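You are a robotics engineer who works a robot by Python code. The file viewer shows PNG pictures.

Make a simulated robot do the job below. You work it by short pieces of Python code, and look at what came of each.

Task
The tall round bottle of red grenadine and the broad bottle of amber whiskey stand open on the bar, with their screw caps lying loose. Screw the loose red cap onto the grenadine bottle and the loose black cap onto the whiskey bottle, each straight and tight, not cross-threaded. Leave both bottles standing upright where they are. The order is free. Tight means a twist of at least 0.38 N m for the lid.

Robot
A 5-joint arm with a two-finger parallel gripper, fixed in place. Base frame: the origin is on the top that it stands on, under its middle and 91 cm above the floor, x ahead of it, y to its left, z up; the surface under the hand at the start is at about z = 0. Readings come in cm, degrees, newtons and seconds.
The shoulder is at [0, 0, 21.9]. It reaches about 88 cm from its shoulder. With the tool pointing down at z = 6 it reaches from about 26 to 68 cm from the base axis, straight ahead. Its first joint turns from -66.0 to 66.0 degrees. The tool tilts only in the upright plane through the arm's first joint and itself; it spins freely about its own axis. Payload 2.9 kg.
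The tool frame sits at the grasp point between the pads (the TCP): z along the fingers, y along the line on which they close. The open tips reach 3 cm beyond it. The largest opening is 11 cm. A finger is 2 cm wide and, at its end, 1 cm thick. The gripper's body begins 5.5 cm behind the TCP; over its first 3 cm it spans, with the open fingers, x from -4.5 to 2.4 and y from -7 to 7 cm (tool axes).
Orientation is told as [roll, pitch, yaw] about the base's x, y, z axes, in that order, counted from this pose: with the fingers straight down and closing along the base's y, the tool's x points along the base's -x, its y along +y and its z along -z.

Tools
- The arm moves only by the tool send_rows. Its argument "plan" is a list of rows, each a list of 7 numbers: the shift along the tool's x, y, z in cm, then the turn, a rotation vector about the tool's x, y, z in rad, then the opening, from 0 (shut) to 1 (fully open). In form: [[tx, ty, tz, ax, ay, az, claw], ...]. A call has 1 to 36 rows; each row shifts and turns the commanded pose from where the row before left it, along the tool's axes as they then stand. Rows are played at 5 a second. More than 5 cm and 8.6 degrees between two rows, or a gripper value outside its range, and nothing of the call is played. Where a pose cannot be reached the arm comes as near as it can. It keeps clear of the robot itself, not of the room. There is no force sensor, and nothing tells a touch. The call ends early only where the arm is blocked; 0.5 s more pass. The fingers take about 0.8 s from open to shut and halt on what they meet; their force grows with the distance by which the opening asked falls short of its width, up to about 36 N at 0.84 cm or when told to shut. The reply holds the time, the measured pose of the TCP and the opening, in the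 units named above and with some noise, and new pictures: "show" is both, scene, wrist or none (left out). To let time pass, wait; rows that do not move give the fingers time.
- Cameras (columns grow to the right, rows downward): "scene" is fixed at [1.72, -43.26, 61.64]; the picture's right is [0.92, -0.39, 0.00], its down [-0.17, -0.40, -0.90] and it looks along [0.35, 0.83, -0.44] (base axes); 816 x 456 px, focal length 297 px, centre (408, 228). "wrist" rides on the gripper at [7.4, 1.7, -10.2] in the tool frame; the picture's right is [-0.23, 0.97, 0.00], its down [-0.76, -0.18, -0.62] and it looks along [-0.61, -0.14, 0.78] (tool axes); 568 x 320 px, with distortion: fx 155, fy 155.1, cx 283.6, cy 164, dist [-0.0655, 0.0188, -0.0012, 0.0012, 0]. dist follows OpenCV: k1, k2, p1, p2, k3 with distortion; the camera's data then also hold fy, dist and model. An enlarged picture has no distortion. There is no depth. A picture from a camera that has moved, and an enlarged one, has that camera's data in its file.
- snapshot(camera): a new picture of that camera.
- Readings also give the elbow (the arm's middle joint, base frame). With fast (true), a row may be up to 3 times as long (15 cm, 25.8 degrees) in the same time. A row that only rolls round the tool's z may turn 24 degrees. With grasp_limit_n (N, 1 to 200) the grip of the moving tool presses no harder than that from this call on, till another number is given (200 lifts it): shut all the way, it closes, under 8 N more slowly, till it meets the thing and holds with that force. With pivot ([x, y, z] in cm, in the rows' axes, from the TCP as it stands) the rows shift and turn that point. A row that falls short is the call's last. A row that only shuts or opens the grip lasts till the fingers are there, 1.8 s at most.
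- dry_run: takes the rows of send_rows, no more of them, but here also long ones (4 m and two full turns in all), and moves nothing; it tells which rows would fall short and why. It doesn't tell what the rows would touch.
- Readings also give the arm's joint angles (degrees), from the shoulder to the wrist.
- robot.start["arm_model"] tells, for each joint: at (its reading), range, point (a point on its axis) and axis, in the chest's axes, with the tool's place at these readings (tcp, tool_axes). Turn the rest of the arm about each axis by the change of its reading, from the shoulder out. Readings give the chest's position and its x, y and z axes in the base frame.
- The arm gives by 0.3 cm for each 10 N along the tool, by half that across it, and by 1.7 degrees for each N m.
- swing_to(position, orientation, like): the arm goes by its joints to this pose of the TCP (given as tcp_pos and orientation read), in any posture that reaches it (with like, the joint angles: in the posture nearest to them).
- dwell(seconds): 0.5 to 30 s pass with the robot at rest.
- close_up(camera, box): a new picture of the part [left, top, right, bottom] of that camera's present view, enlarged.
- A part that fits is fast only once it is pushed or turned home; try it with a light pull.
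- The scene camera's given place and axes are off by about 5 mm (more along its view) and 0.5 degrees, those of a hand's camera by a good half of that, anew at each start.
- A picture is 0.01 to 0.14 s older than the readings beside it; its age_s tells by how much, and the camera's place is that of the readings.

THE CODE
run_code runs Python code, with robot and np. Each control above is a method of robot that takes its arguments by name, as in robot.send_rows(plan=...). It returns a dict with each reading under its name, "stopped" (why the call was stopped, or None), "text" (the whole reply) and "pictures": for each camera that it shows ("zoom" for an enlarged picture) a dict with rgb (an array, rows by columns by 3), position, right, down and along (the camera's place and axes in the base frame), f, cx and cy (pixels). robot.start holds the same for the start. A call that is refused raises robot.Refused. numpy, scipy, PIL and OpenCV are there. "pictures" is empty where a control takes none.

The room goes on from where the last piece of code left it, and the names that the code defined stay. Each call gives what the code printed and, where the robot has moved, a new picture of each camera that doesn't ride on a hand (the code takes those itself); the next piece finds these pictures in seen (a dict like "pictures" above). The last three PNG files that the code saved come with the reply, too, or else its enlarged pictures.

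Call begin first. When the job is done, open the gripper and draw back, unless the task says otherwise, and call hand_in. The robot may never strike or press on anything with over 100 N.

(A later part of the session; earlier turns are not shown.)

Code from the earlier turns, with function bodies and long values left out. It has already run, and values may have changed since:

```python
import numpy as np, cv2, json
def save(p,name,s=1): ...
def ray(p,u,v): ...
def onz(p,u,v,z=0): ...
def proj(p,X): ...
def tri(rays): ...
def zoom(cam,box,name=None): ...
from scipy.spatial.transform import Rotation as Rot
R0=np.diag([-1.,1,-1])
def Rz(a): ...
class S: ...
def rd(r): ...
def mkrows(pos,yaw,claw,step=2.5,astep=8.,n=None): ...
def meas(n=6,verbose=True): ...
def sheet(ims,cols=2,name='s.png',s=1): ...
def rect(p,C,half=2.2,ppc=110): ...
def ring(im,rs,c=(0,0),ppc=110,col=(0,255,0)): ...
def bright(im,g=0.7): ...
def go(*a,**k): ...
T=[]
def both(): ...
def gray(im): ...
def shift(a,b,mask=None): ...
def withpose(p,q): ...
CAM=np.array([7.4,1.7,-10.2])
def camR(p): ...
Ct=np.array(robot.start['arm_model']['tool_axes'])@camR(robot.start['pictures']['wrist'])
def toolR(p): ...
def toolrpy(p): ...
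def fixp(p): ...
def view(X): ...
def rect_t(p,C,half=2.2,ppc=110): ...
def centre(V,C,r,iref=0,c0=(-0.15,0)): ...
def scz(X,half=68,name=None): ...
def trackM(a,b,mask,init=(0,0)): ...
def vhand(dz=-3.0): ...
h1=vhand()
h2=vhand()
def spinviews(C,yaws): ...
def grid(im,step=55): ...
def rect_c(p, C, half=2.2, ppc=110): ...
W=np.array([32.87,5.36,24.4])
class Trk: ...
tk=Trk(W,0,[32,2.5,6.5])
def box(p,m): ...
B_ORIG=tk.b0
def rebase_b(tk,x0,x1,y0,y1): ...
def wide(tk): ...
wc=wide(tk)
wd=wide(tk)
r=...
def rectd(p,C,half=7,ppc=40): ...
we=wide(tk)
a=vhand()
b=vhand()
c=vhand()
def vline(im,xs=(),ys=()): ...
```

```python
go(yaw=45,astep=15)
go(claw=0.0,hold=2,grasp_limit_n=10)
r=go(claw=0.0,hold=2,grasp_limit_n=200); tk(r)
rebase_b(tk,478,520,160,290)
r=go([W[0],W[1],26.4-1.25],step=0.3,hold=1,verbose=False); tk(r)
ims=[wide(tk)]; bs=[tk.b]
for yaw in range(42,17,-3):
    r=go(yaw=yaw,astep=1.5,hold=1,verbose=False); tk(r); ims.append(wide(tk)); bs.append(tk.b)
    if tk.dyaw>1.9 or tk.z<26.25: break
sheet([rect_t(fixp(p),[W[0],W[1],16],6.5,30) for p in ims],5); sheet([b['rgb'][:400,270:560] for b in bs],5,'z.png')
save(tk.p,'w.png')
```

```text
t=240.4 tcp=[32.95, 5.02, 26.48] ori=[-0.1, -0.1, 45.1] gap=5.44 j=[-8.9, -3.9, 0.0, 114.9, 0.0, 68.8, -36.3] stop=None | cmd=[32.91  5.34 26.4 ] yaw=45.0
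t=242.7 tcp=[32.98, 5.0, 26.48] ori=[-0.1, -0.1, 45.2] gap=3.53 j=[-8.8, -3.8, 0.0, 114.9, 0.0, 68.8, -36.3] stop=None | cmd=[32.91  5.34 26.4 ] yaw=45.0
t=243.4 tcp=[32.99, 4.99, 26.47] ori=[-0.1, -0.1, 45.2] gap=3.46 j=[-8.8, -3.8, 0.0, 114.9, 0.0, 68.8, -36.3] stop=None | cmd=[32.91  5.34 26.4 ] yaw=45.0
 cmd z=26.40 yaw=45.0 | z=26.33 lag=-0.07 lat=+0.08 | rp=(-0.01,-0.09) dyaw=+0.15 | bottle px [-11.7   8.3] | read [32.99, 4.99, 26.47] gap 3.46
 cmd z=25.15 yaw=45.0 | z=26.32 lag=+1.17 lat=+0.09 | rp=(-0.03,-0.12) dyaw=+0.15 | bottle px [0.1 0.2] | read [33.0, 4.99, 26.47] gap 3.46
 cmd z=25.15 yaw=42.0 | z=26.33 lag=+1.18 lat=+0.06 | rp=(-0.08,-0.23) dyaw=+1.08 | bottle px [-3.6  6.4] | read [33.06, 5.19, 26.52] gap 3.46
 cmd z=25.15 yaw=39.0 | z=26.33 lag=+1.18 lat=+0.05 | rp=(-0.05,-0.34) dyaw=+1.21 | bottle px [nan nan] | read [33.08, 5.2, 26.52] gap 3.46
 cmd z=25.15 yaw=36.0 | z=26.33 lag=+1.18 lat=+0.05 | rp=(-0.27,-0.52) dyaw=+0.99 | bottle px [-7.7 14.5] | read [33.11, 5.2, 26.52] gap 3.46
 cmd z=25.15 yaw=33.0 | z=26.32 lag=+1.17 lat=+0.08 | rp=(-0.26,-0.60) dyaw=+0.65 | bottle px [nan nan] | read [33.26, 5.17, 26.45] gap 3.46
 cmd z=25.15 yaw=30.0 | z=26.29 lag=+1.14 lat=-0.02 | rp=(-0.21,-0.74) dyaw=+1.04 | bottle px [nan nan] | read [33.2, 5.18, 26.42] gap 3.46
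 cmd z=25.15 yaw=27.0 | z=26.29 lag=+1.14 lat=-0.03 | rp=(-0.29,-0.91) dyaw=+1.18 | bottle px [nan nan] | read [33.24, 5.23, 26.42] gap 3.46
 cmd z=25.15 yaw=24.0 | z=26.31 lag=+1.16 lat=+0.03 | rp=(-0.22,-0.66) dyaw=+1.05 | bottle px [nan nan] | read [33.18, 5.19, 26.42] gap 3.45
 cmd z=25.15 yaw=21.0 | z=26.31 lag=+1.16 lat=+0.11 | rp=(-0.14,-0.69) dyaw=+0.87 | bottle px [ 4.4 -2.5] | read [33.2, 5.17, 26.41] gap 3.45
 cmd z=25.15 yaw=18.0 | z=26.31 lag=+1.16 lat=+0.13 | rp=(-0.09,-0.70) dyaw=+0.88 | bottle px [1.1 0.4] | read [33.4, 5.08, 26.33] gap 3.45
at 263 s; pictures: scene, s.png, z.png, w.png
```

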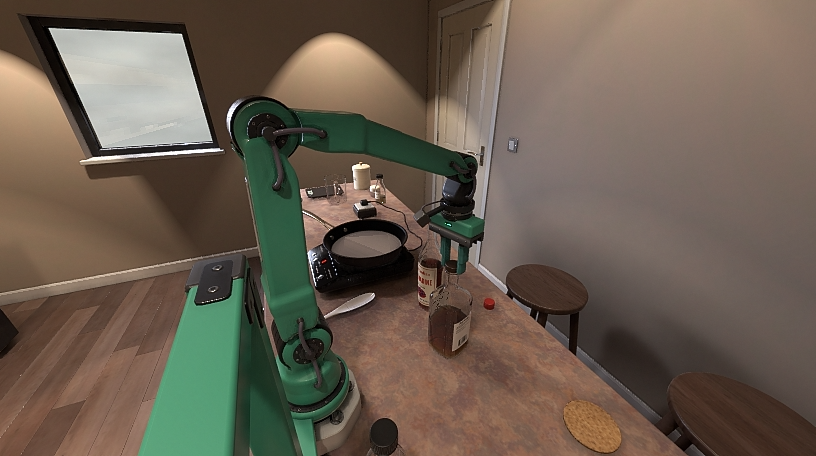

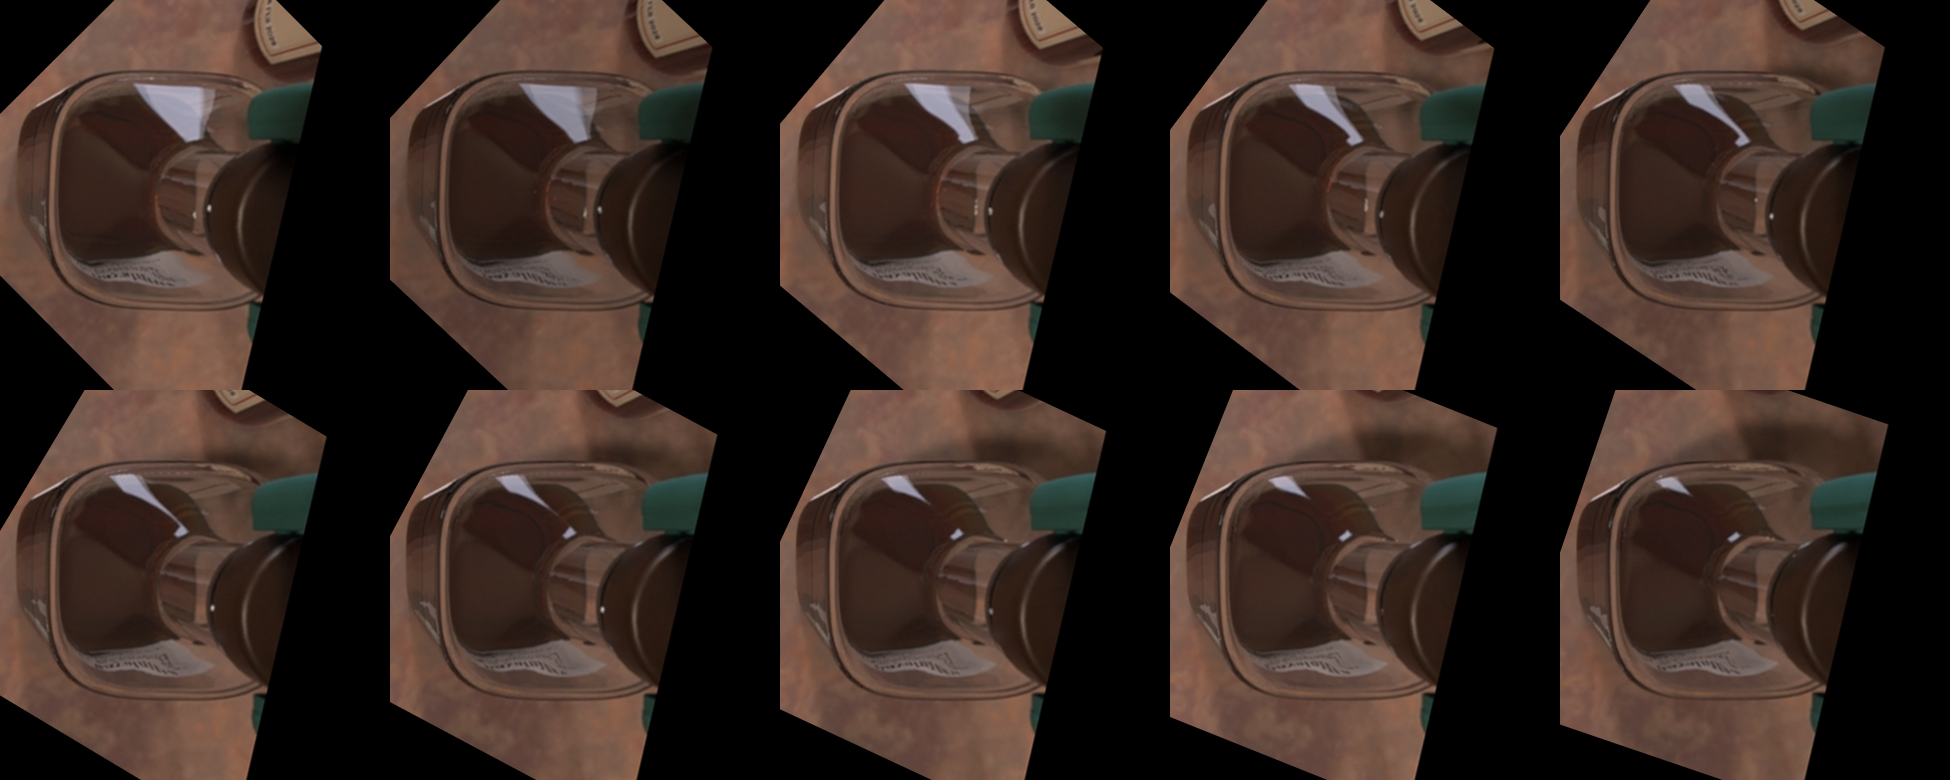

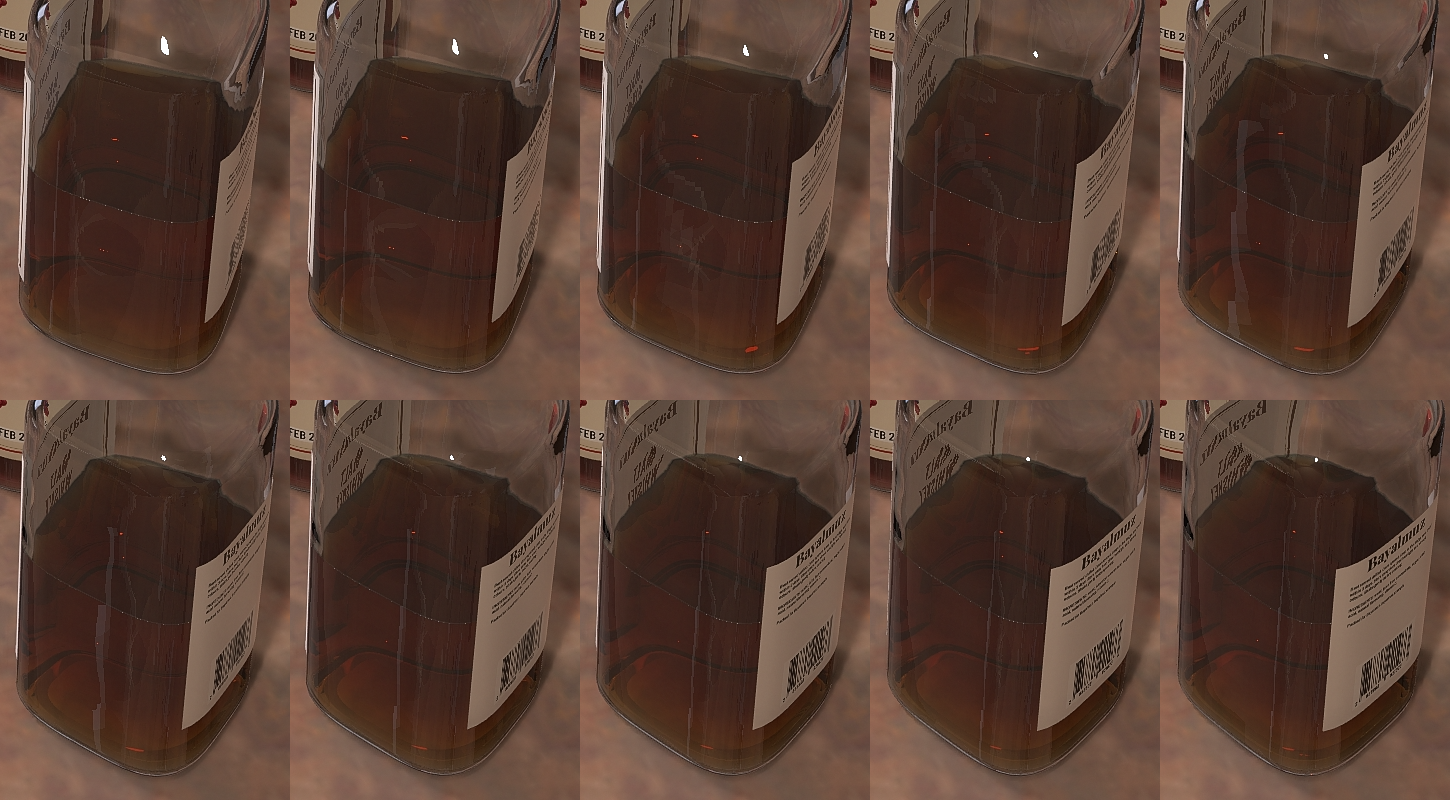

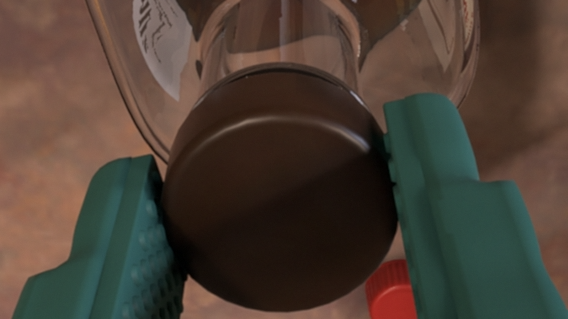

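```python
wl=wide(tk); tk()
for z_ in (25.7,26.3):
    r=go([W[0],W[1],z_],step=0.3,hold=1,verbose=False); tk(r)
r=go(claw=0.5,hold=2,verbose=False); tk(r)
wu=wide(tk)
for yaw in (15,12,9):
    r=go(yaw=yaw,astep=1.5,hold=1,verbose=False); tk(r)
def yawdiff(a,b):
    # true turn of the hand between two wrist pictures, from the bar's texture
    q=fixp(a); A=rect(q,[S.pos[0],S.pos[1],0],22,14); B=rect(withpose(b,q),[S.pos[0],S.pos[1],0],22,14)
    m=((A.sum(2)>30)&(B.sum(2)>30)).astype(np.uint8); m=cv2.erode(m,np.ones((15,15),np.uint8))
    cv2.circle(m,(308,308),165,0,-1)
    M=np.eye(2,3,dtype='f4'); hp=lambda i: gray(i)-cv2.GaussianBlur(gray(i),(0,0),6)
    cc,M=cv2.findTransformECC(hp(A),hp(B),M,cv2.MOTION_EUCLIDEAN,(3,300,1e-7),m,3)
    return round(float(np.degrees(np.arctan2(M[1,0],M[0,0]))),3),round(cc,3)
print('first trial',yawdiff(wc,wd),toolrpy(wd)-toolrpy(wc),'second',yawdiff(wl,wu),toolrpy(wu)-toolrpy(wl))
go(yaw=0,astep=15);a=vhand(); go(yaw=90,astep=15); c=vhand()
sheet([vline(p['rgb'],(162,399),(41,278)) for p in (a,c)])
```

```text
cmd z=25.15 yaw=18.0 | z=26.31 lag=+1.16 lat=+0.16 | rp=(-0.07,-0.59) dyaw=+0.81 | bottle px [0.3 3. ]
 cmd z=25.70 yaw=18.0 | z=26.31 lag=+0.61 lat=+0.11 | rp=(-0.10,-0.76) dyaw=+0.57 | bottle px [0.2 3.3] | read [33.35, 5.09, 26.34] gap 3.45
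 cmd z=26.30 yaw=18.0 | z=26.30 lag=-0.00 lat=-0.06 | rp=(-0.02,-0.64) dyaw=+0.43 | bottle px [-0.1  3.1] | read [33.15, 5.17, 26.44] gap 3.45
 cmd z=26.30 yaw=18.0 | z=26.22 lag=-0.08 lat=+0.10 | rp=(+0.08,+0.00) dyaw=+0.41 | bottle px [1.4 0.4] | read [33.01, 5.15, 26.25] gap 5.45
 cmd z=26.30 yaw=15.0 | z=26.25 lag=-0.05 lat=+0.08 | rp=(+0.08,+0.04) dyaw=+0.37 | bottle px [1.5 0.3] | read [33.04, 5.16, 26.27] gap 5.45
 cmd z=26.30 yaw=12.0 | z=26.22 lag=-0.08 lat=+0.10 | rp=(+0.02,-0.04) dyaw=+0.45 | bottle px [1.4 0.3] | read [32.99, 5.08, 26.16] gap 5.45
 cmd z=26.30 yaw=9.0 | z=26.23 lag=-0.07 lat=+0.09 | rp=(+0.02,-0.04) dyaw=+0.37 | bottle px [1.5 0.3] | read [33.0, 5.17, 26.3] gap 5.45
Traceback (most recent call last):
  File "code29", line 17, in <module>
    print('first trial',yawdiff(wc,wd),toolrpy(wd)-toolrpy(wc),'second',yawdiff(wl,wu),toolrpy(wu)-toolrpy(wl))
                                                                        ~~~~~~~^^^^^^^
  File "code29", line 15, in yawdiff
    cc,M=cv2.findTransformECC(hp(A),hp(B),M,cv2.MOTION_EUCLIDEAN,(3,300,1e-7),m,3)
         ~~~~~~~~~~~~~~~~~~~~^^^^^^^^^^^^^^^^^^^^^^^^^^^^^^^^^^^^^^^^^^^^^^^^^^^^^
cv2.error: OpenCV(4.12.0) /io/opencv/modules/video/src/ecc.cpp:589: error: (-7:Iterations do not converge) The algorithm stopped before its convergence. The correlation is going to be minimized. Images may be uncorrelated or non-overlapped in function 'findTransformECC'
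at 273 s; pictures: scene, 757_zoom.png, 758_zoom.png, 760_zoom.png
```

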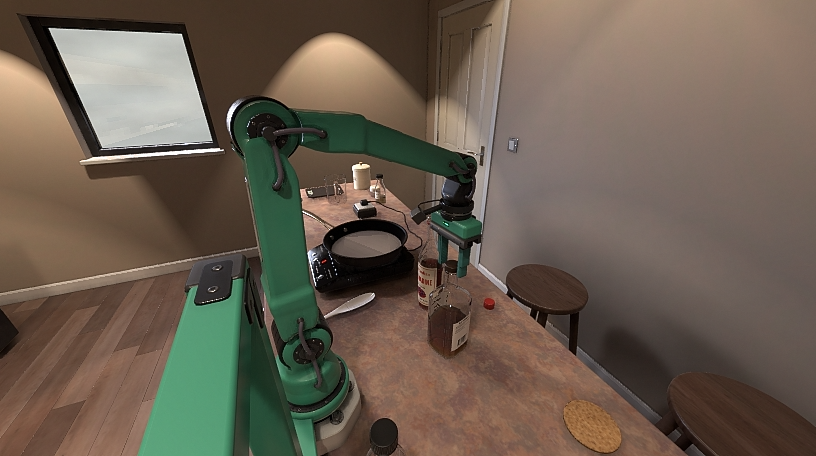

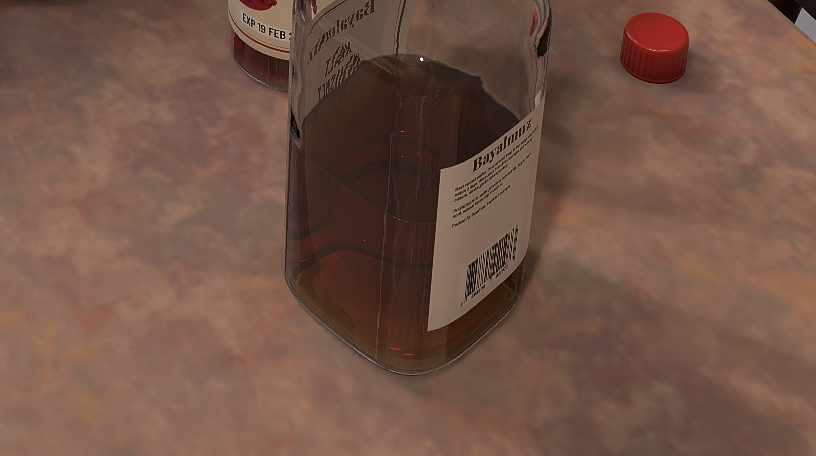

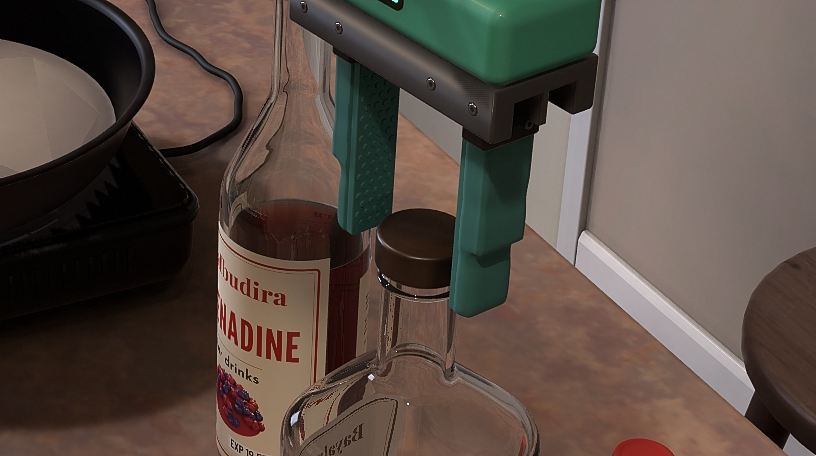

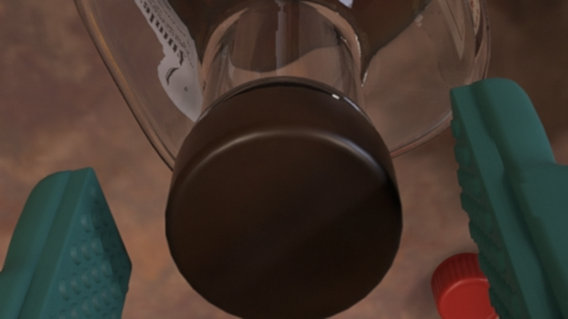

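```python
def posediff(a,b,rmin=12):
    q=fixp(a); ga=cv2.cvtColor(a['rgb'],cv2.COLOR_RGB2GRAY); gb=cv2.cvtColor(b['rgb'],cv2.COLOR_RGB2GRAY)
    def hp(g):
        g=g.astype('f4'); h=cv2.GaussianBlur(g,(0,0),1.2)/cv2.GaussianBlur(g+1,(0,0),8); return np.clip(128+(h-1)*900,0,255).astype(np.uint8)
    pts=np.array([(u,v) for u in range(20,550,14) for v in range(20,265,14) if not (150<u<420 and v>60)],'f4')
    p2,st,_=cv2.calcOpticalFlowPyrLK(hp(ga),hp(gb),pts.reshape(-1,1,2),None,winSize=(31,31),maxLevel=3)
    X=np.array([onz(q,u,v,0) for u,v in pts])[st[:,0]==1]; p2=p2[st[:,0]==1,0].astype(float)
    from scipy.optimize import least_squares
    tcp=a['cmd'][0]
    def f(x):
        R=Rot.from_rotvec(np.radians(x[:3])).as_matrix()
        qq=dict(b,position=tcp+x[3:]+R@(q['position']-tcp),right=R@q['right'],down=R@q['down'],along=R@q['along'])
        return np.r_[(proj(qq,X)-p2).ravel(),x[3:]*2]
    s=least_squares(f,np.zeros(6),loss='cauchy',f_scale=0.2)
    return s.x.round(2),round(float(np.median(np.abs(s.fun))),2)
print('first trial',posediff(wc,wd),(toolrpy(wd)-toolrpy(wc)).round(2))
print('second',posediff(wl,wu),(toolrpy(wu)-toolrpy(wl)).round(2))
go(yaw=0,astep=15);a=vhand(); go(yaw=-90,astep=15); b=vhand(); go(yaw=90,astep=15); c=vhand()
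sheet([vline(p['rgb'],(162,399),(41,278)) for p in (a,b,c)])
```

```text
first trial (array([-0.01, -0.03, -1.12, -0.11,  0.03, -0.04]), 0.08) [ 0.03  0.02 -1.21]
second (array([-0.1 ,  0.69, -0.42, -0.28,  0.01, -0.09]), 0.08) [ 0.16  0.67 -0.37]
t=273.9 tcp=[33.16, 5.21, 26.36] ori=[-0.1, 0.1, 0.1] gap=5.45 j=[-8.9, -3.7, 0.0, 114.8, 0.0, 69.0, 8.8] stop=None | cmd=[32.91  5.34 26.3 ] yaw=0.0
t=276.3 tcp=[33.0, 5.03, 26.36] ori=[-0.1, 0.0, -89.9] gap=5.45 j=[-8.8, -3.7, 0.0, 114.9, 0.0, 69.0, 98.7] stop=None | cmd=[32.91  5.34 26.3 ] yaw=-90.0
t=279.8 tcp=[32.99, 5.04, 26.3] ori=[0.0, -0.1, 90.2] gap=5.45 j=[-9.0, -3.7, 0.0, 114.9, 0.0, 68.8, -81.2] stop=None | cmd=[32.91  5.34 26.3 ] yaw=90.0
at 280 s; pictures: scene, s.png
```

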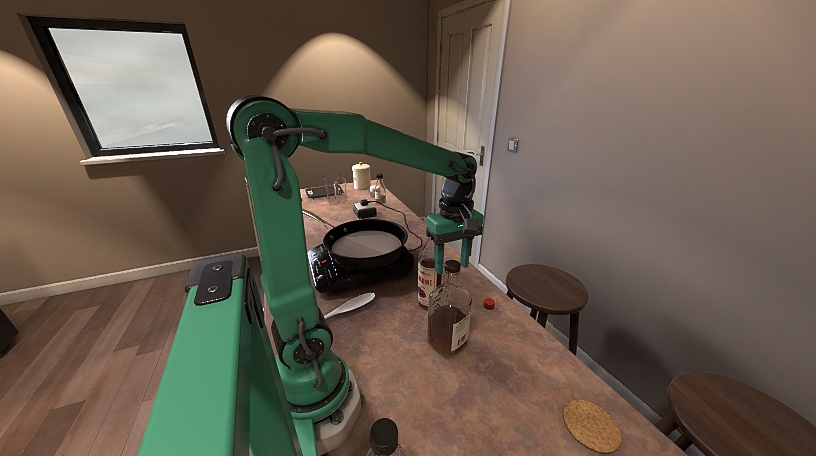

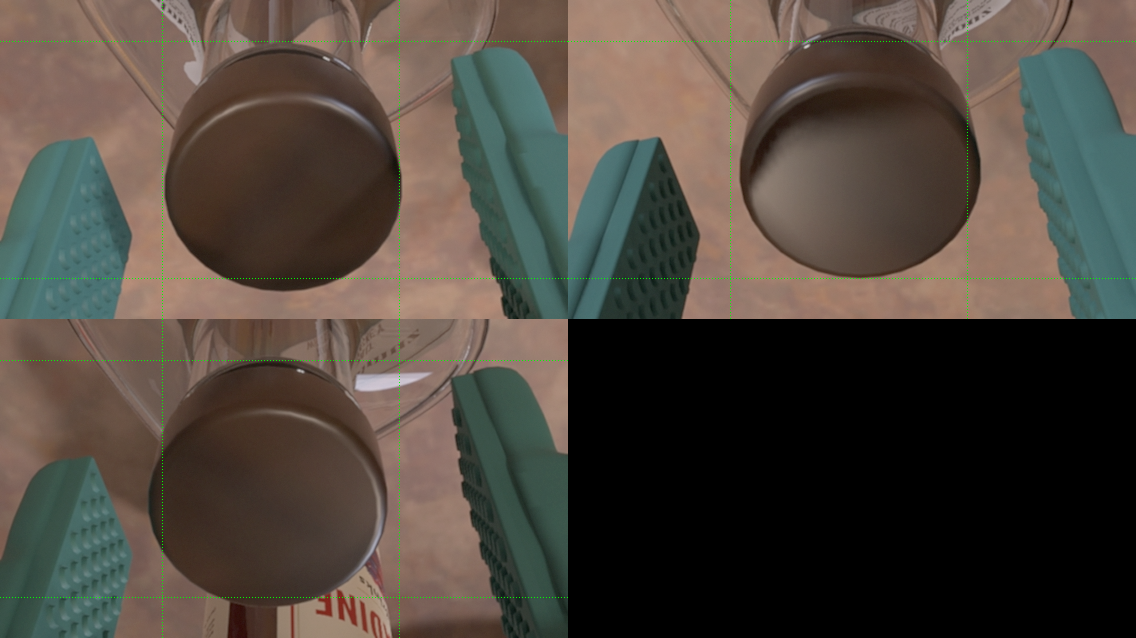

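```python
W[:2]+=[0.19,0]
def cycle(tk,C,zs,push,y0,steps,dstep=3,stop=1.4):
    go([C[0],C[1],zs],yaw=y0+6,astep=15,verbose=False); go(yaw=y0,astep=3,hold=1,verbose=False)
    w0=wide(tk); d0=toolrpy(w0)[2]-S.yaw
    go(claw=0.0,hold=2,grasp_limit_n=10,verbose=False); go(claw=0.0,hold=2,grasp_limit_n=200,verbose=False)
    r=go([C[0],C[1],zs-push],step=0.3,hold=1,verbose=False); tk(r,'press'); z1=tk.z
    ws=[wide(tk)];bs=[tk.b]
    for i in range(steps):
        r=go(yaw=S.yaw-dstep,astep=dstep,hold=1,verbose=False); tk(r); ws.append(wide(tk)); bs.append(tk.b)
        if tk.dyaw-d0>stop or tk.z<z1-0.15 or np.abs(toolrpy(tk.p)[:2]).max()>0.6: break
    go([C[0],C[1],zs],step=0.4,hold=1,verbose=False)
    r=go(claw=0.5,hold=2,verbose=False); tk(r,'open')
    wu=wide(tk); print('free lag before',round(d0,2),'wind-up released',posediff(ws[-1],wu))
    return ws,bs
ws,bs=cycle(tk,W,26.35,1.45,-60,4)
sheet([rect_t(fixp(p),[W[0],W[1],16],6.5,30) for p in ws],5); sheet([b['rgb'][:400,270:560] for b in bs],5,'z.png')
```

```text
press cmd z=24.90 yaw=-60.0 | z=26.39 lag=+1.49 lat=+0.16 | rp=(+0.23,-0.06) dyaw=+0.16 | bottle px [ 2.4 -0.4] | read [33.3, 5.27, 26.52] gap 3.45
 cmd z=24.90 yaw=-63.0 | z=26.37 lag=+1.47 lat=+0.04 | rp=(+0.53,-0.16) dyaw=+0.77 | bottle px [1.4 1.6] | read [33.3, 5.31, 26.51] gap 3.45
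 cmd z=24.90 yaw=-66.0 | z=26.39 lag=+1.49 lat=+0.07 | rp=(+0.59,-0.20) dyaw=+0.75 | bottle px [nan nan] | read [33.29, 5.33, 26.36] gap 3.45
 cmd z=24.90 yaw=-69.0 | z=26.40 lag=+1.50 lat=+0.25 | rp=(+0.71,-0.16) dyaw=+0.87 | bottle px [nan nan] | read [33.35, 5.28, 26.43] gap 3.45
open cmd z=26.35 yaw=-69.0 | z=26.26 lag=-0.09 lat=+0.06 | rp=(+0.16,-0.08) dyaw=+0.45 | bottle px [nan nan] | read [33.13, 5.21, 26.36] gap 5.47
free lag before 0.25 wind-up released (array([-0.08,  0.42, -0.39, -0.43, -0.1 , -0.06]), 0.07)
at 299 s; pictures: scene, s.png, z.png
```

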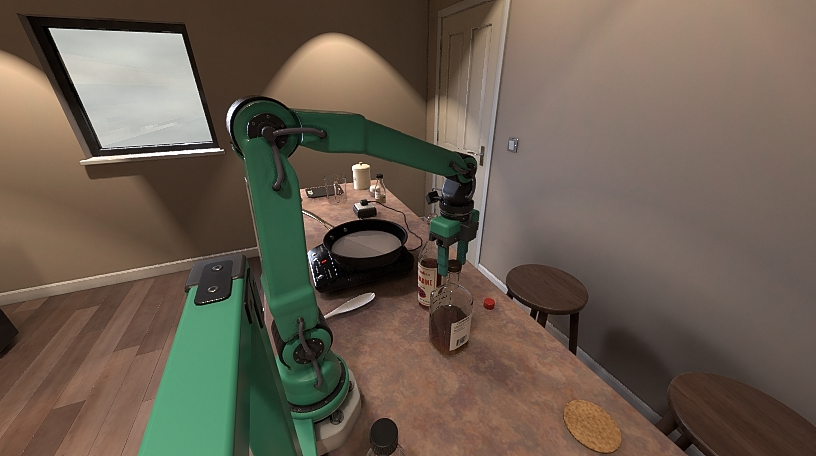

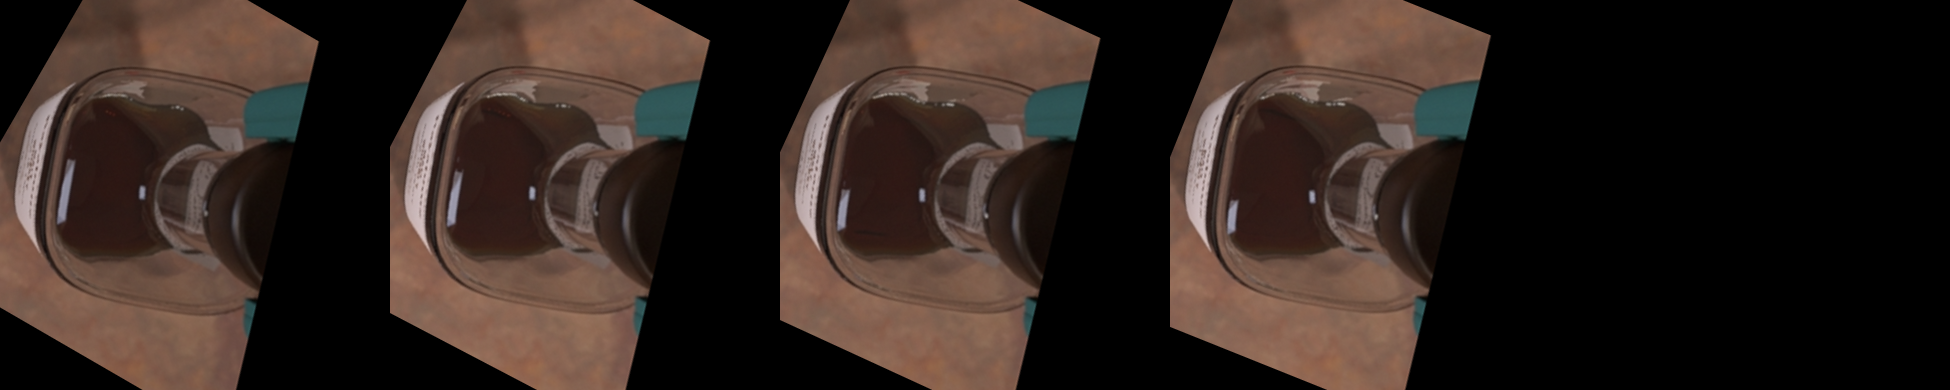

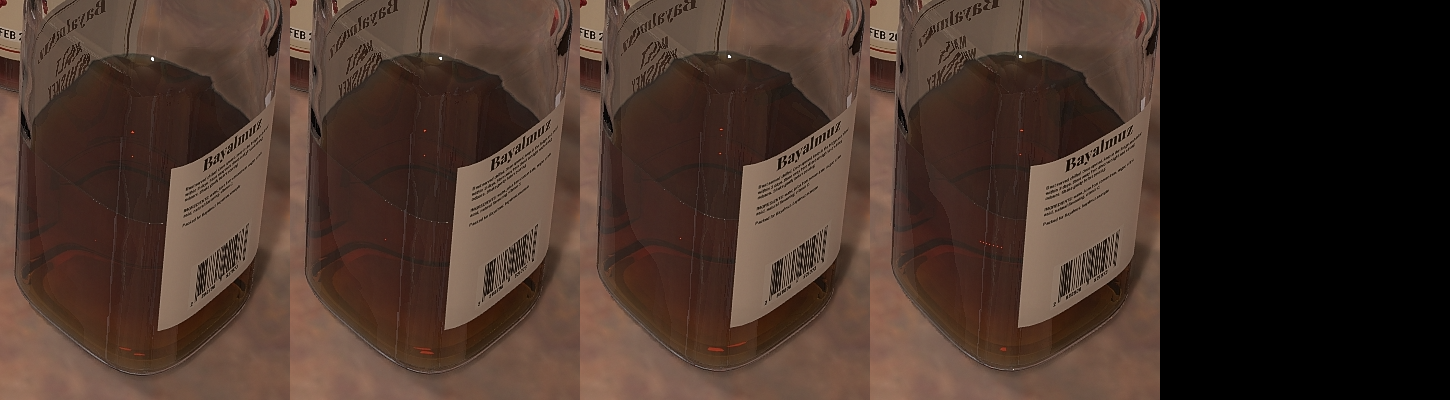

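```python
from scipy.ndimage import map_coordinates
def toolcam(p):
    return dict(p,position=R0@CAM,right=R0@Ct[:,0],down=R0@Ct[:,1],along=R0@Ct[:,2])   # pose at yaw 0, TCP at origin
def capfit(p,zt,r,red=False,span=75):
    q=toolcam(p); im=p['rgb'].astype('f4')
    g=(im[...,0]-im[...,1])/(im.sum(2)+20)*5 if red else -np.log(im.mean(2)+10)
    g=cv2.GaussianBlur(g,(0,0),1)
    a=np.radians(np.linspace(-span,span,60)-12.94); u=np.stack([np.cos(a),np.sin(a),0*a],1)
    def sc(x,y):
        v=[]
        for rr in (r-0.04,r+0.04):
            uv=proj(q,np.array([x,y,zt])+u*rr)-0.5; v.append(map_coordinates(g,[uv[:,1],uv[:,0]],order=1,mode='nearest'))
        return np.tanh((v[0]-v[1])*3).mean()
    best=max((sc(x,y),x,y) for x in np.arange(-0.9,0.6,0.05) for y in np.arange(-0.6,0.6,0.05))
    best=max((sc(x,y),x,y) for x in best[1]+np.arange(-0.05,0.051,0.01) for y in best[2]+np.arange(-0.05,0.051,0.01))
    return np.array(best[1:]),best[0]
print(capfit(h1,-1.9,1.72),capfit(h2,-1.9,1.72))
def centre_cap(zt,r,red=False,yaws=(-90,0,90,170)):
    A=[];b=[]
    for y in yaws:
        go(yaw=y,astep=15,verbose=False); p=vhand(); c,s=capfit(p,zt,r,red)
        A.append(np.hstack([Rz(y)[:2,:2].T,np.eye(2)])); b.append(c)
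    A=np.vstack(A);b=np.hstack(b);x=np.linalg.lstsq(A,b,rcond=None)[0]
    print('offset',x[:2].round(3),'const',x[2:].round(3),'res',(A@x-b).round(2)); return x[:2]
d=centre_cap(-1.9,1.72)
```

```text
(array([-0.12, -0.05]), np.float32(0.95881814)) (array([-0.12, -0.05]), np.float32(0.9699995))
offset [0.38  0.067] const [-0.044 -0.009] res [-0.04 -0.04  0.02 -0.01  0.04 -0.02 -0.02  0.07]
at 307 s; pictures: scene, 825_zoom.png, 828_zoom.png, 831_zoom.png
```

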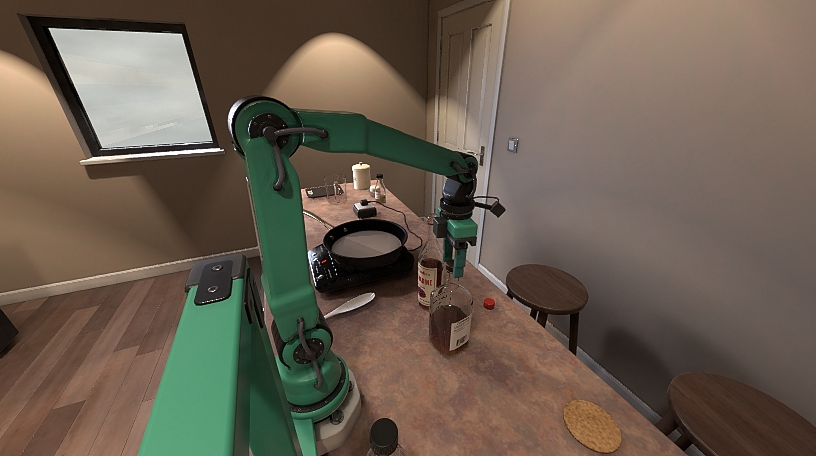

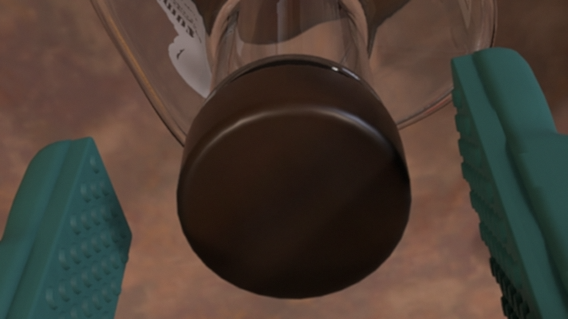

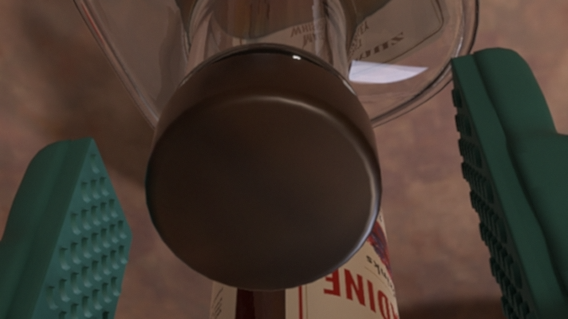

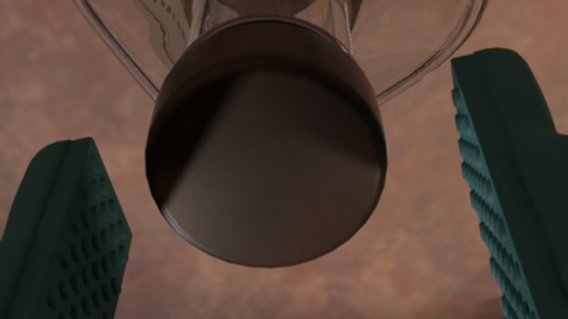

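```python
W[:2]+=d
def basetilt(p): 
    z=toolR(p)[:,2]; return np.degrees(z[:2]).round(2)   # where the tool's tip leans, deg
def cycle(tk,C,zs,push,y0,steps,dstep=3,stop=1.4,bias=(0,0)):
    go([C[0],C[1],zs],yaw=y0+6,astep=15,verbose=False); go(yaw=y0,astep=3,hold=1,verbose=False)
    w0=wide(tk); d0=toolrpy(w0)[2]-S.yaw; print('free',round(d0,2),basetilt(w0))
    go(claw=0.0,hold=2,grasp_limit_n=10,verbose=False); go(claw=0.0,hold=2,grasp_limit_n=200,verbose=False)
    r=go([C[0]+bias[0],C[1]+bias[1],zs-push],step=0.3,hold=1,verbose=False); tk(r,f'press'); z1=tk.z; print('   lean',basetilt(tk.p))
    ws=[wide(tk)];bs=[tk.b]
    for i in range(steps):
        r=go(yaw=S.yaw-dstep,astep=dstep,hold=1,verbose=False); tk(r); print('   lean',basetilt(tk.p)); ws.append(wide(tk)); bs.append(tk.b)
        if tk.dyaw-d0>stop or tk.z<z1-0.15 or np.abs(toolrpy(tk.p)[:2]).max()>0.7: break
    go([C[0],C[1],zs],step=0.4,hold=1,verbose=False)
    r=go(claw=0.5,hold=2,verbose=False); tk(r,'open')
    wu=wide(tk); print('wind-up released',posediff(ws[-1],wu),basetilt(wu))
    return ws,bs
ws,bs=cycle(tk,W,26.35,1.0,-105,4,dstep=2,bias=(-0.15,-0.02))
sheet([rect_t(fixp(p),[W[0],W[1],16],6.5,30) for p in ws],5); sheet([b['rgb'][:400,270:560] for b in bs],5,'z.png')
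d=centre_cap(-1.9,1.72); save(tk.n,'w.png')
```

```text
free 0.46 [-0.04 -0.06]
press cmd z=25.35 yaw=-105.0 | z=26.46 lag=+1.11 lat=+0.46 | rp=(-0.01,-0.06) dyaw=+0.38 | bottle px [nan nan] | read [33.59, 5.16, 26.45] gap 3.43
   lean [-0.03 -0.05]
 cmd z=25.35 yaw=-107.0 | z=26.45 lag=+1.10 lat=+0.43 | rp=(+0.30,+0.11) dyaw=+0.84 | bottle px [nan nan] | read [33.58, 5.17, 26.45] gap 3.43
   lean [0.32 0.02]
 cmd z=25.35 yaw=-109.0 | z=26.42 lag=+1.07 lat=+0.39 | rp=(+0.38,+0.08) dyaw=+0.98 | bottle px [  3.9 -62.1] | read [33.58, 5.15, 26.45] gap 3.43
   lean [ 0.39 -0.04]
 cmd z=25.35 yaw=-111.0 | z=26.42 lag=+1.07 lat=+0.39 | rp=(+0.39,+0.17) dyaw=+1.27 | bottle px [ 14.8 -71.4] | read [33.51, 5.19, 26.39] gap 3.43
   lean [0.42 0.03]
 cmd z=25.35 yaw=-113.0 | z=26.43 lag=+1.08 lat=+0.43 | rp=(+0.43,+0.25) dyaw=+0.77 | bottle px [ 11.8 -68.9] | read [33.54, 5.18, 26.39] gap 3.43
   lean [0.49 0.07]
open cmd z=26.35 yaw=-113.0 | z=26.47 lag=+0.12 lat=+0.54 | rp=(-0.06,-0.11) dyaw=+0.52 | bottle px [  9.8 -67.1] | read [33.53, 5.17, 26.39] gap 5.54
wind-up released (array([-0.08,  0.63, -0.24,  0.02, -0.  ,  0.  ]), 0.07) [-0.09 -0.08]
offset [-0.045 -0.082] const [-0.131 -0.014] res [ 0.08 -0.01 -0.05  0.    0.06  0.04 -0.09 -0.04]
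at 336 s; pictures: scene, s.png, z.png, w.png
```

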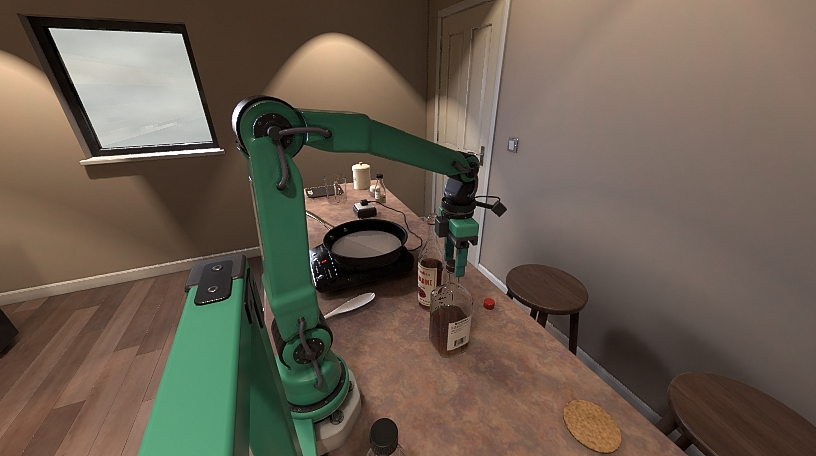

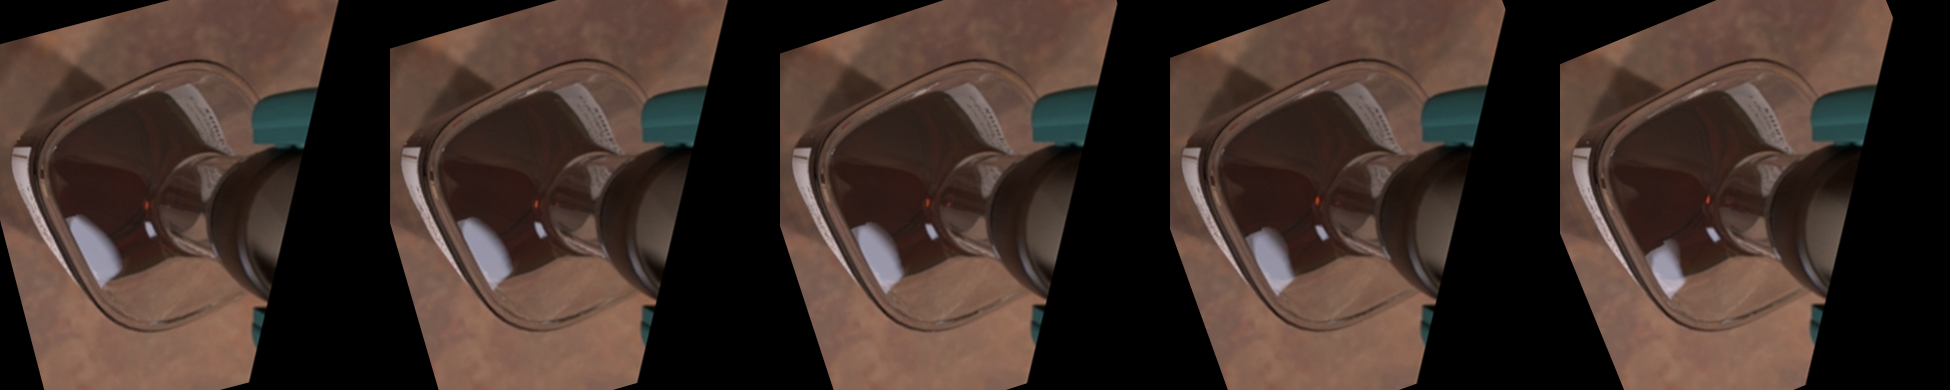

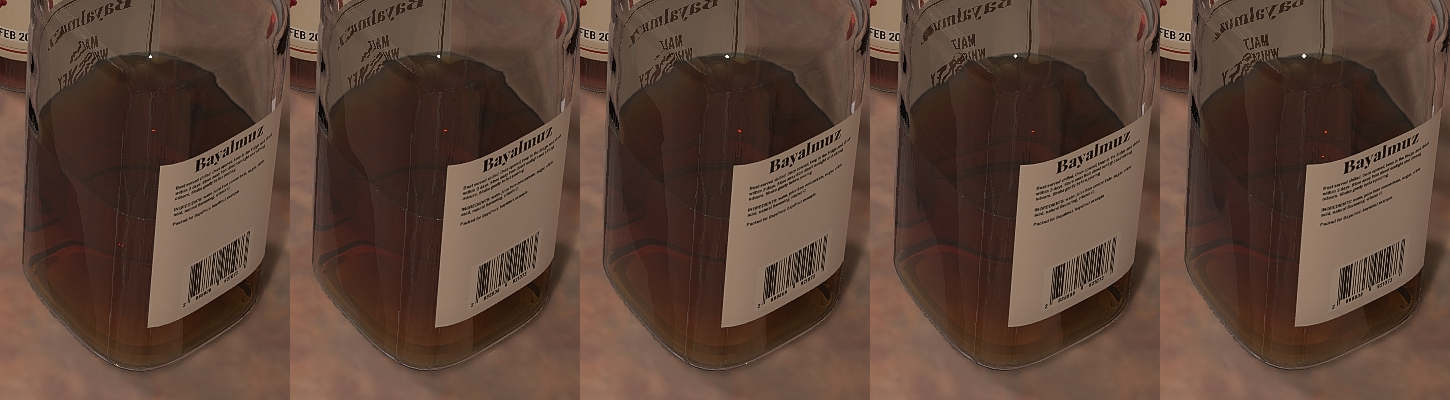

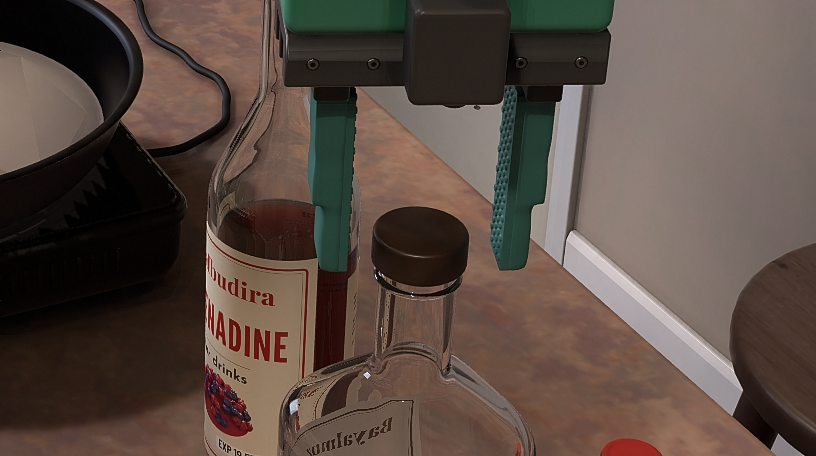

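```python
W[:2]+=d
ws,bs=cycle(tk,W,26.35,1.25,-95,12,dstep=2,bias=(-0.2,0.03))
sheet([rect_t(fixp(p),[W[0],W[1],16],6.5,30) for p in (ws[0],ws[len(ws)//2],ws[-1])],3)
sheet([B_ORIG['rgb'][:,250:580],scz(tk.label)['rgb'][:,250:580]],2,'z.png',1.5); save(tk.n,'w.png')
```

```text
free 0.49 [ 0.01 -0.  ]
press cmd z=25.10 yaw=-95.0 | z=26.47 lag=+1.37 lat=+0.44 | rp=(+0.11,+0.01) dyaw=+0.36 | bottle px [  9.7 -67.1] | read [33.59, 5.16, 26.44] gap 3.47
   lean [0.11 0.  ]
 cmd z=25.10 yaw=-97.0 | z=26.44 lag=+1.34 lat=+0.39 | rp=(+0.30,+0.05) dyaw=+1.13 | bottle px [  5.6 -64.2] | read [33.57, 5.38, 26.44] gap 3.47
   lean [0.3  0.01]
 cmd z=25.10 yaw=-99.0 | z=26.44 lag=+1.34 lat=+0.39 | rp=(+0.27,+0.02) dyaw=+1.02 | bottle px [  5.6 -64.3] | read [33.59, 5.41, 26.44] gap 3.47
   lean [ 0.27 -0.02]
 cmd z=25.10 yaw=-101.0 | z=26.44 lag=+1.34 lat=+0.39 | rp=(+0.36,+0.13) dyaw=+1.42 | bottle px [-17.5 -17.8] | read [33.58, 5.4, 26.44] gap 3.47
   lean [0.37 0.06]
 cmd z=25.10 yaw=-103.0 | z=26.45 lag=+1.35 lat=+0.40 | rp=(+0.18,+0.12) dyaw=+1.18 | bottle px [-23.4  -6.7] | read [33.59, 5.41, 26.44] gap 3.47
   lean [0.2  0.08]
 cmd z=25.10 yaw=-105.0 | z=26.44 lag=+1.34 lat=+0.37 | rp=(+0.33,+0.09) dyaw=+1.43 | bottle px [-30.4   0.5] | read [33.6, 5.41, 26.43] gap 3.47
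   lean [0.35 0.01]
 cmd z=25.10 yaw=-107.0 | z=26.43 lag=+1.33 lat=+0.33 | rp=(+0.37,+0.27) dyaw=+1.28 | bottle px [-111.2  -31.5] | read [33.59, 5.43, 26.43] gap 3.47
   lean [0.42 0.16]
 cmd z=25.10 yaw=-109.0 | z=26.43 lag=+1.33 lat=+0.34 | rp=(+0.45,+0.04) dyaw=+1.15 | bottle px [-120.5  -32. ] | read [33.54, 5.26, 26.43] gap 3.47
   lean [ 0.44 -0.1 ]
 cmd z=25.10 yaw=-111.0 | z=26.43 lag=+1.33 lat=+0.30 | rp=(+0.54,+0.27) dyaw=+1.07 | bottle px [-121.3  -31.6] | read [33.51, 5.28, 26.43] gap 3.47
   lean [0.6  0.07]
 cmd z=25.10 yaw=-113.0 | z=26.42 lag=+1.32 lat=+0.33 | rp=(+0.52,+0.21) dyaw=+1.37 | bottle px [-164.  -37.] | read [33.5, 5.23, 26.43] gap 3.47
   lean [0.56 0.01]
 cmd z=25.10 yaw=-115.0 | z=26.42 lag=+1.32 lat=+0.31 | rp=(+0.31,+0.26) dyaw=+1.12 | bottle px [-197.4  -50.2] | read [33.48, 5.24, 26.43] gap 3.47
   lean [0.39 0.12]
 cmd z=25.10 yaw=-117.0 | z=26.41 lag=+1.31 lat=+0.27 | rp=(+0.44,+0.28) dyaw=+1.14 | bottle px [-306.2  -49.3] | read [33.45, 5.26, 26.43] gap 3.47
   lean [0.51 0.06]
 cmd z=25.10 yaw=-119.0 | z=26.42 lag=+1.32 lat=+0.28 | rp=(+0.47,+0.33) dyaw=+1.46 | bottle px [-314.3  -51.2] | read [33.49, 5.34, 26.49] gap 3.47
   lean [0.57 0.07]
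open cmd z=26.35 yaw=-119.0 | z=26.49 lag=+0.14 lat=+0.49 | rp=(+0.02,-0.10) dyaw=+0.52 | bottle px [-325.9  -55.6] | read [33.57, 5.31, 26.47] gap 5.55
wind-up released (array([-0.07,  0.47, -0.87,  0.09, -0.06,  0.02]), 0.09) [-0.03 -0.1 ]
at 370 s; pictures: scene, s.png, z.png, w.png
```

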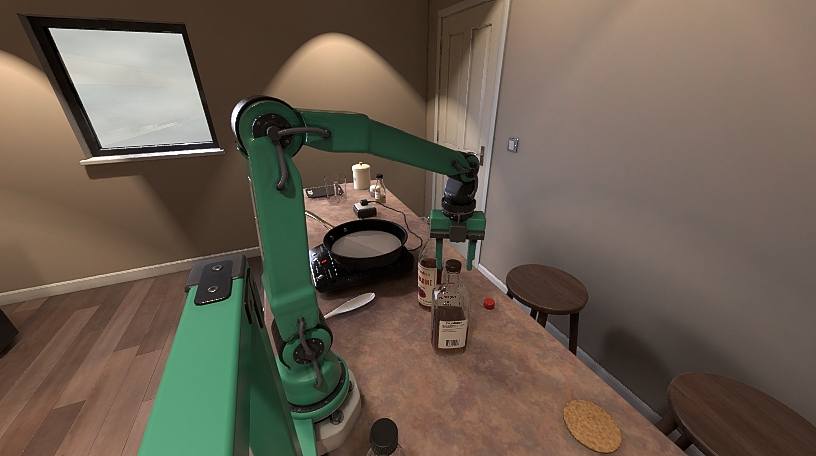

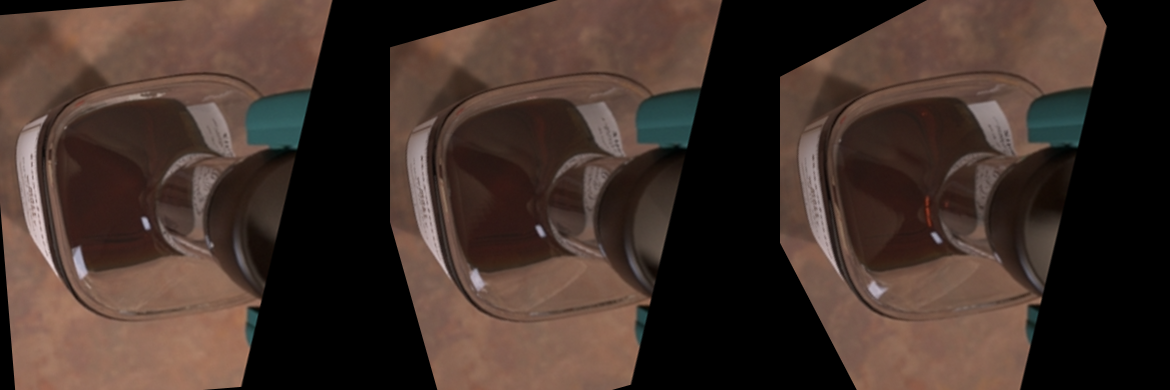

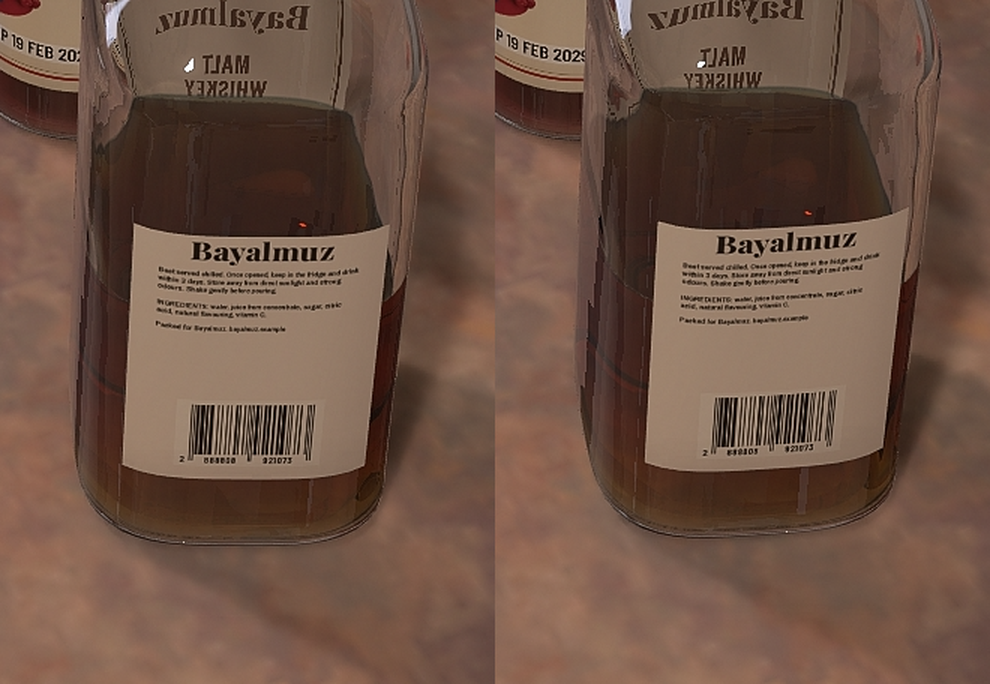

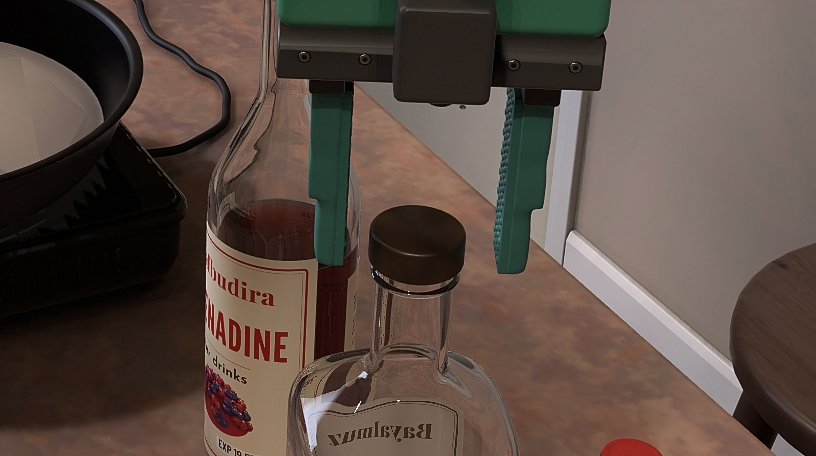

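```python
go([W[0],W[1],38],step=1.5)
go([52.1,12.9,38],yaw=90,astep=8)
go([52.1,12.9,20])
r=go([52.1,12.9,8],step=1.5)
RC=np.array([52.1,12.9,1.9])
VR=[view(RC)]
go(yaw=180,astep=15); VR.append(view(RC))
sheet([ring(bright(rect(fixp(p),RC,2.6,90)),[1.6],ppc=90) for p in VR]+[bright(p['rgb']) for p in VR])
scz(RC,name='z.png');
```

```text
t=372.2 tcp=[33.58, 5.17, 38.08] ori=[0.1, 0.0, -118.6] gap=5.55 j=[-8.8, -5.0, 0.0, 96.2, 0.0, 88.8, 127.4] stop=None | cmd=[33.43  5.33 38.  ] yaw=-119.0
t=378.1 tcp=[52.21, 12.82, 37.93] ori=[0.3, 0.2, 90.3] gap=5.55 j=[-13.8, 33.3, 0.0, 45.6, 0.0, 101.4, -76.5] stop=None | cmd=[52.1 12.9 38. ] yaw=90.0
t=380.3 tcp=[52.13, 12.81, 20.08] ori=[0.3, 0.2, 90.2] gap=5.55 j=[-13.8, 32.7, 0.0, 76.9, 0.0, 70.7, -76.4] stop=None | cmd=[52.1 12.9 20. ] yaw=90.0
t=382.4 tcp=[52.29, 12.62, 8.13] ori=[0.3, 0.2, 90.2] gap=5.55 j=[-13.6, 41.1, 0.0, 84.4, 0.0, 54.8, -76.5] stop=None | cmd=[52.1 12.9  8. ] yaw=90.0
t=384.8 tcp=[52.3, 12.88, 8.08] ori=[0.1, -0.3, -179.7] gap=5.55 j=[-13.8, 41.1, 0.0, 84.4, 0.0, 54.8, -166.6] stop=None | cmd=[52.1 12.9  8. ] yaw=180.0
at 385 s; pictures: scene, s.png, z.png
```

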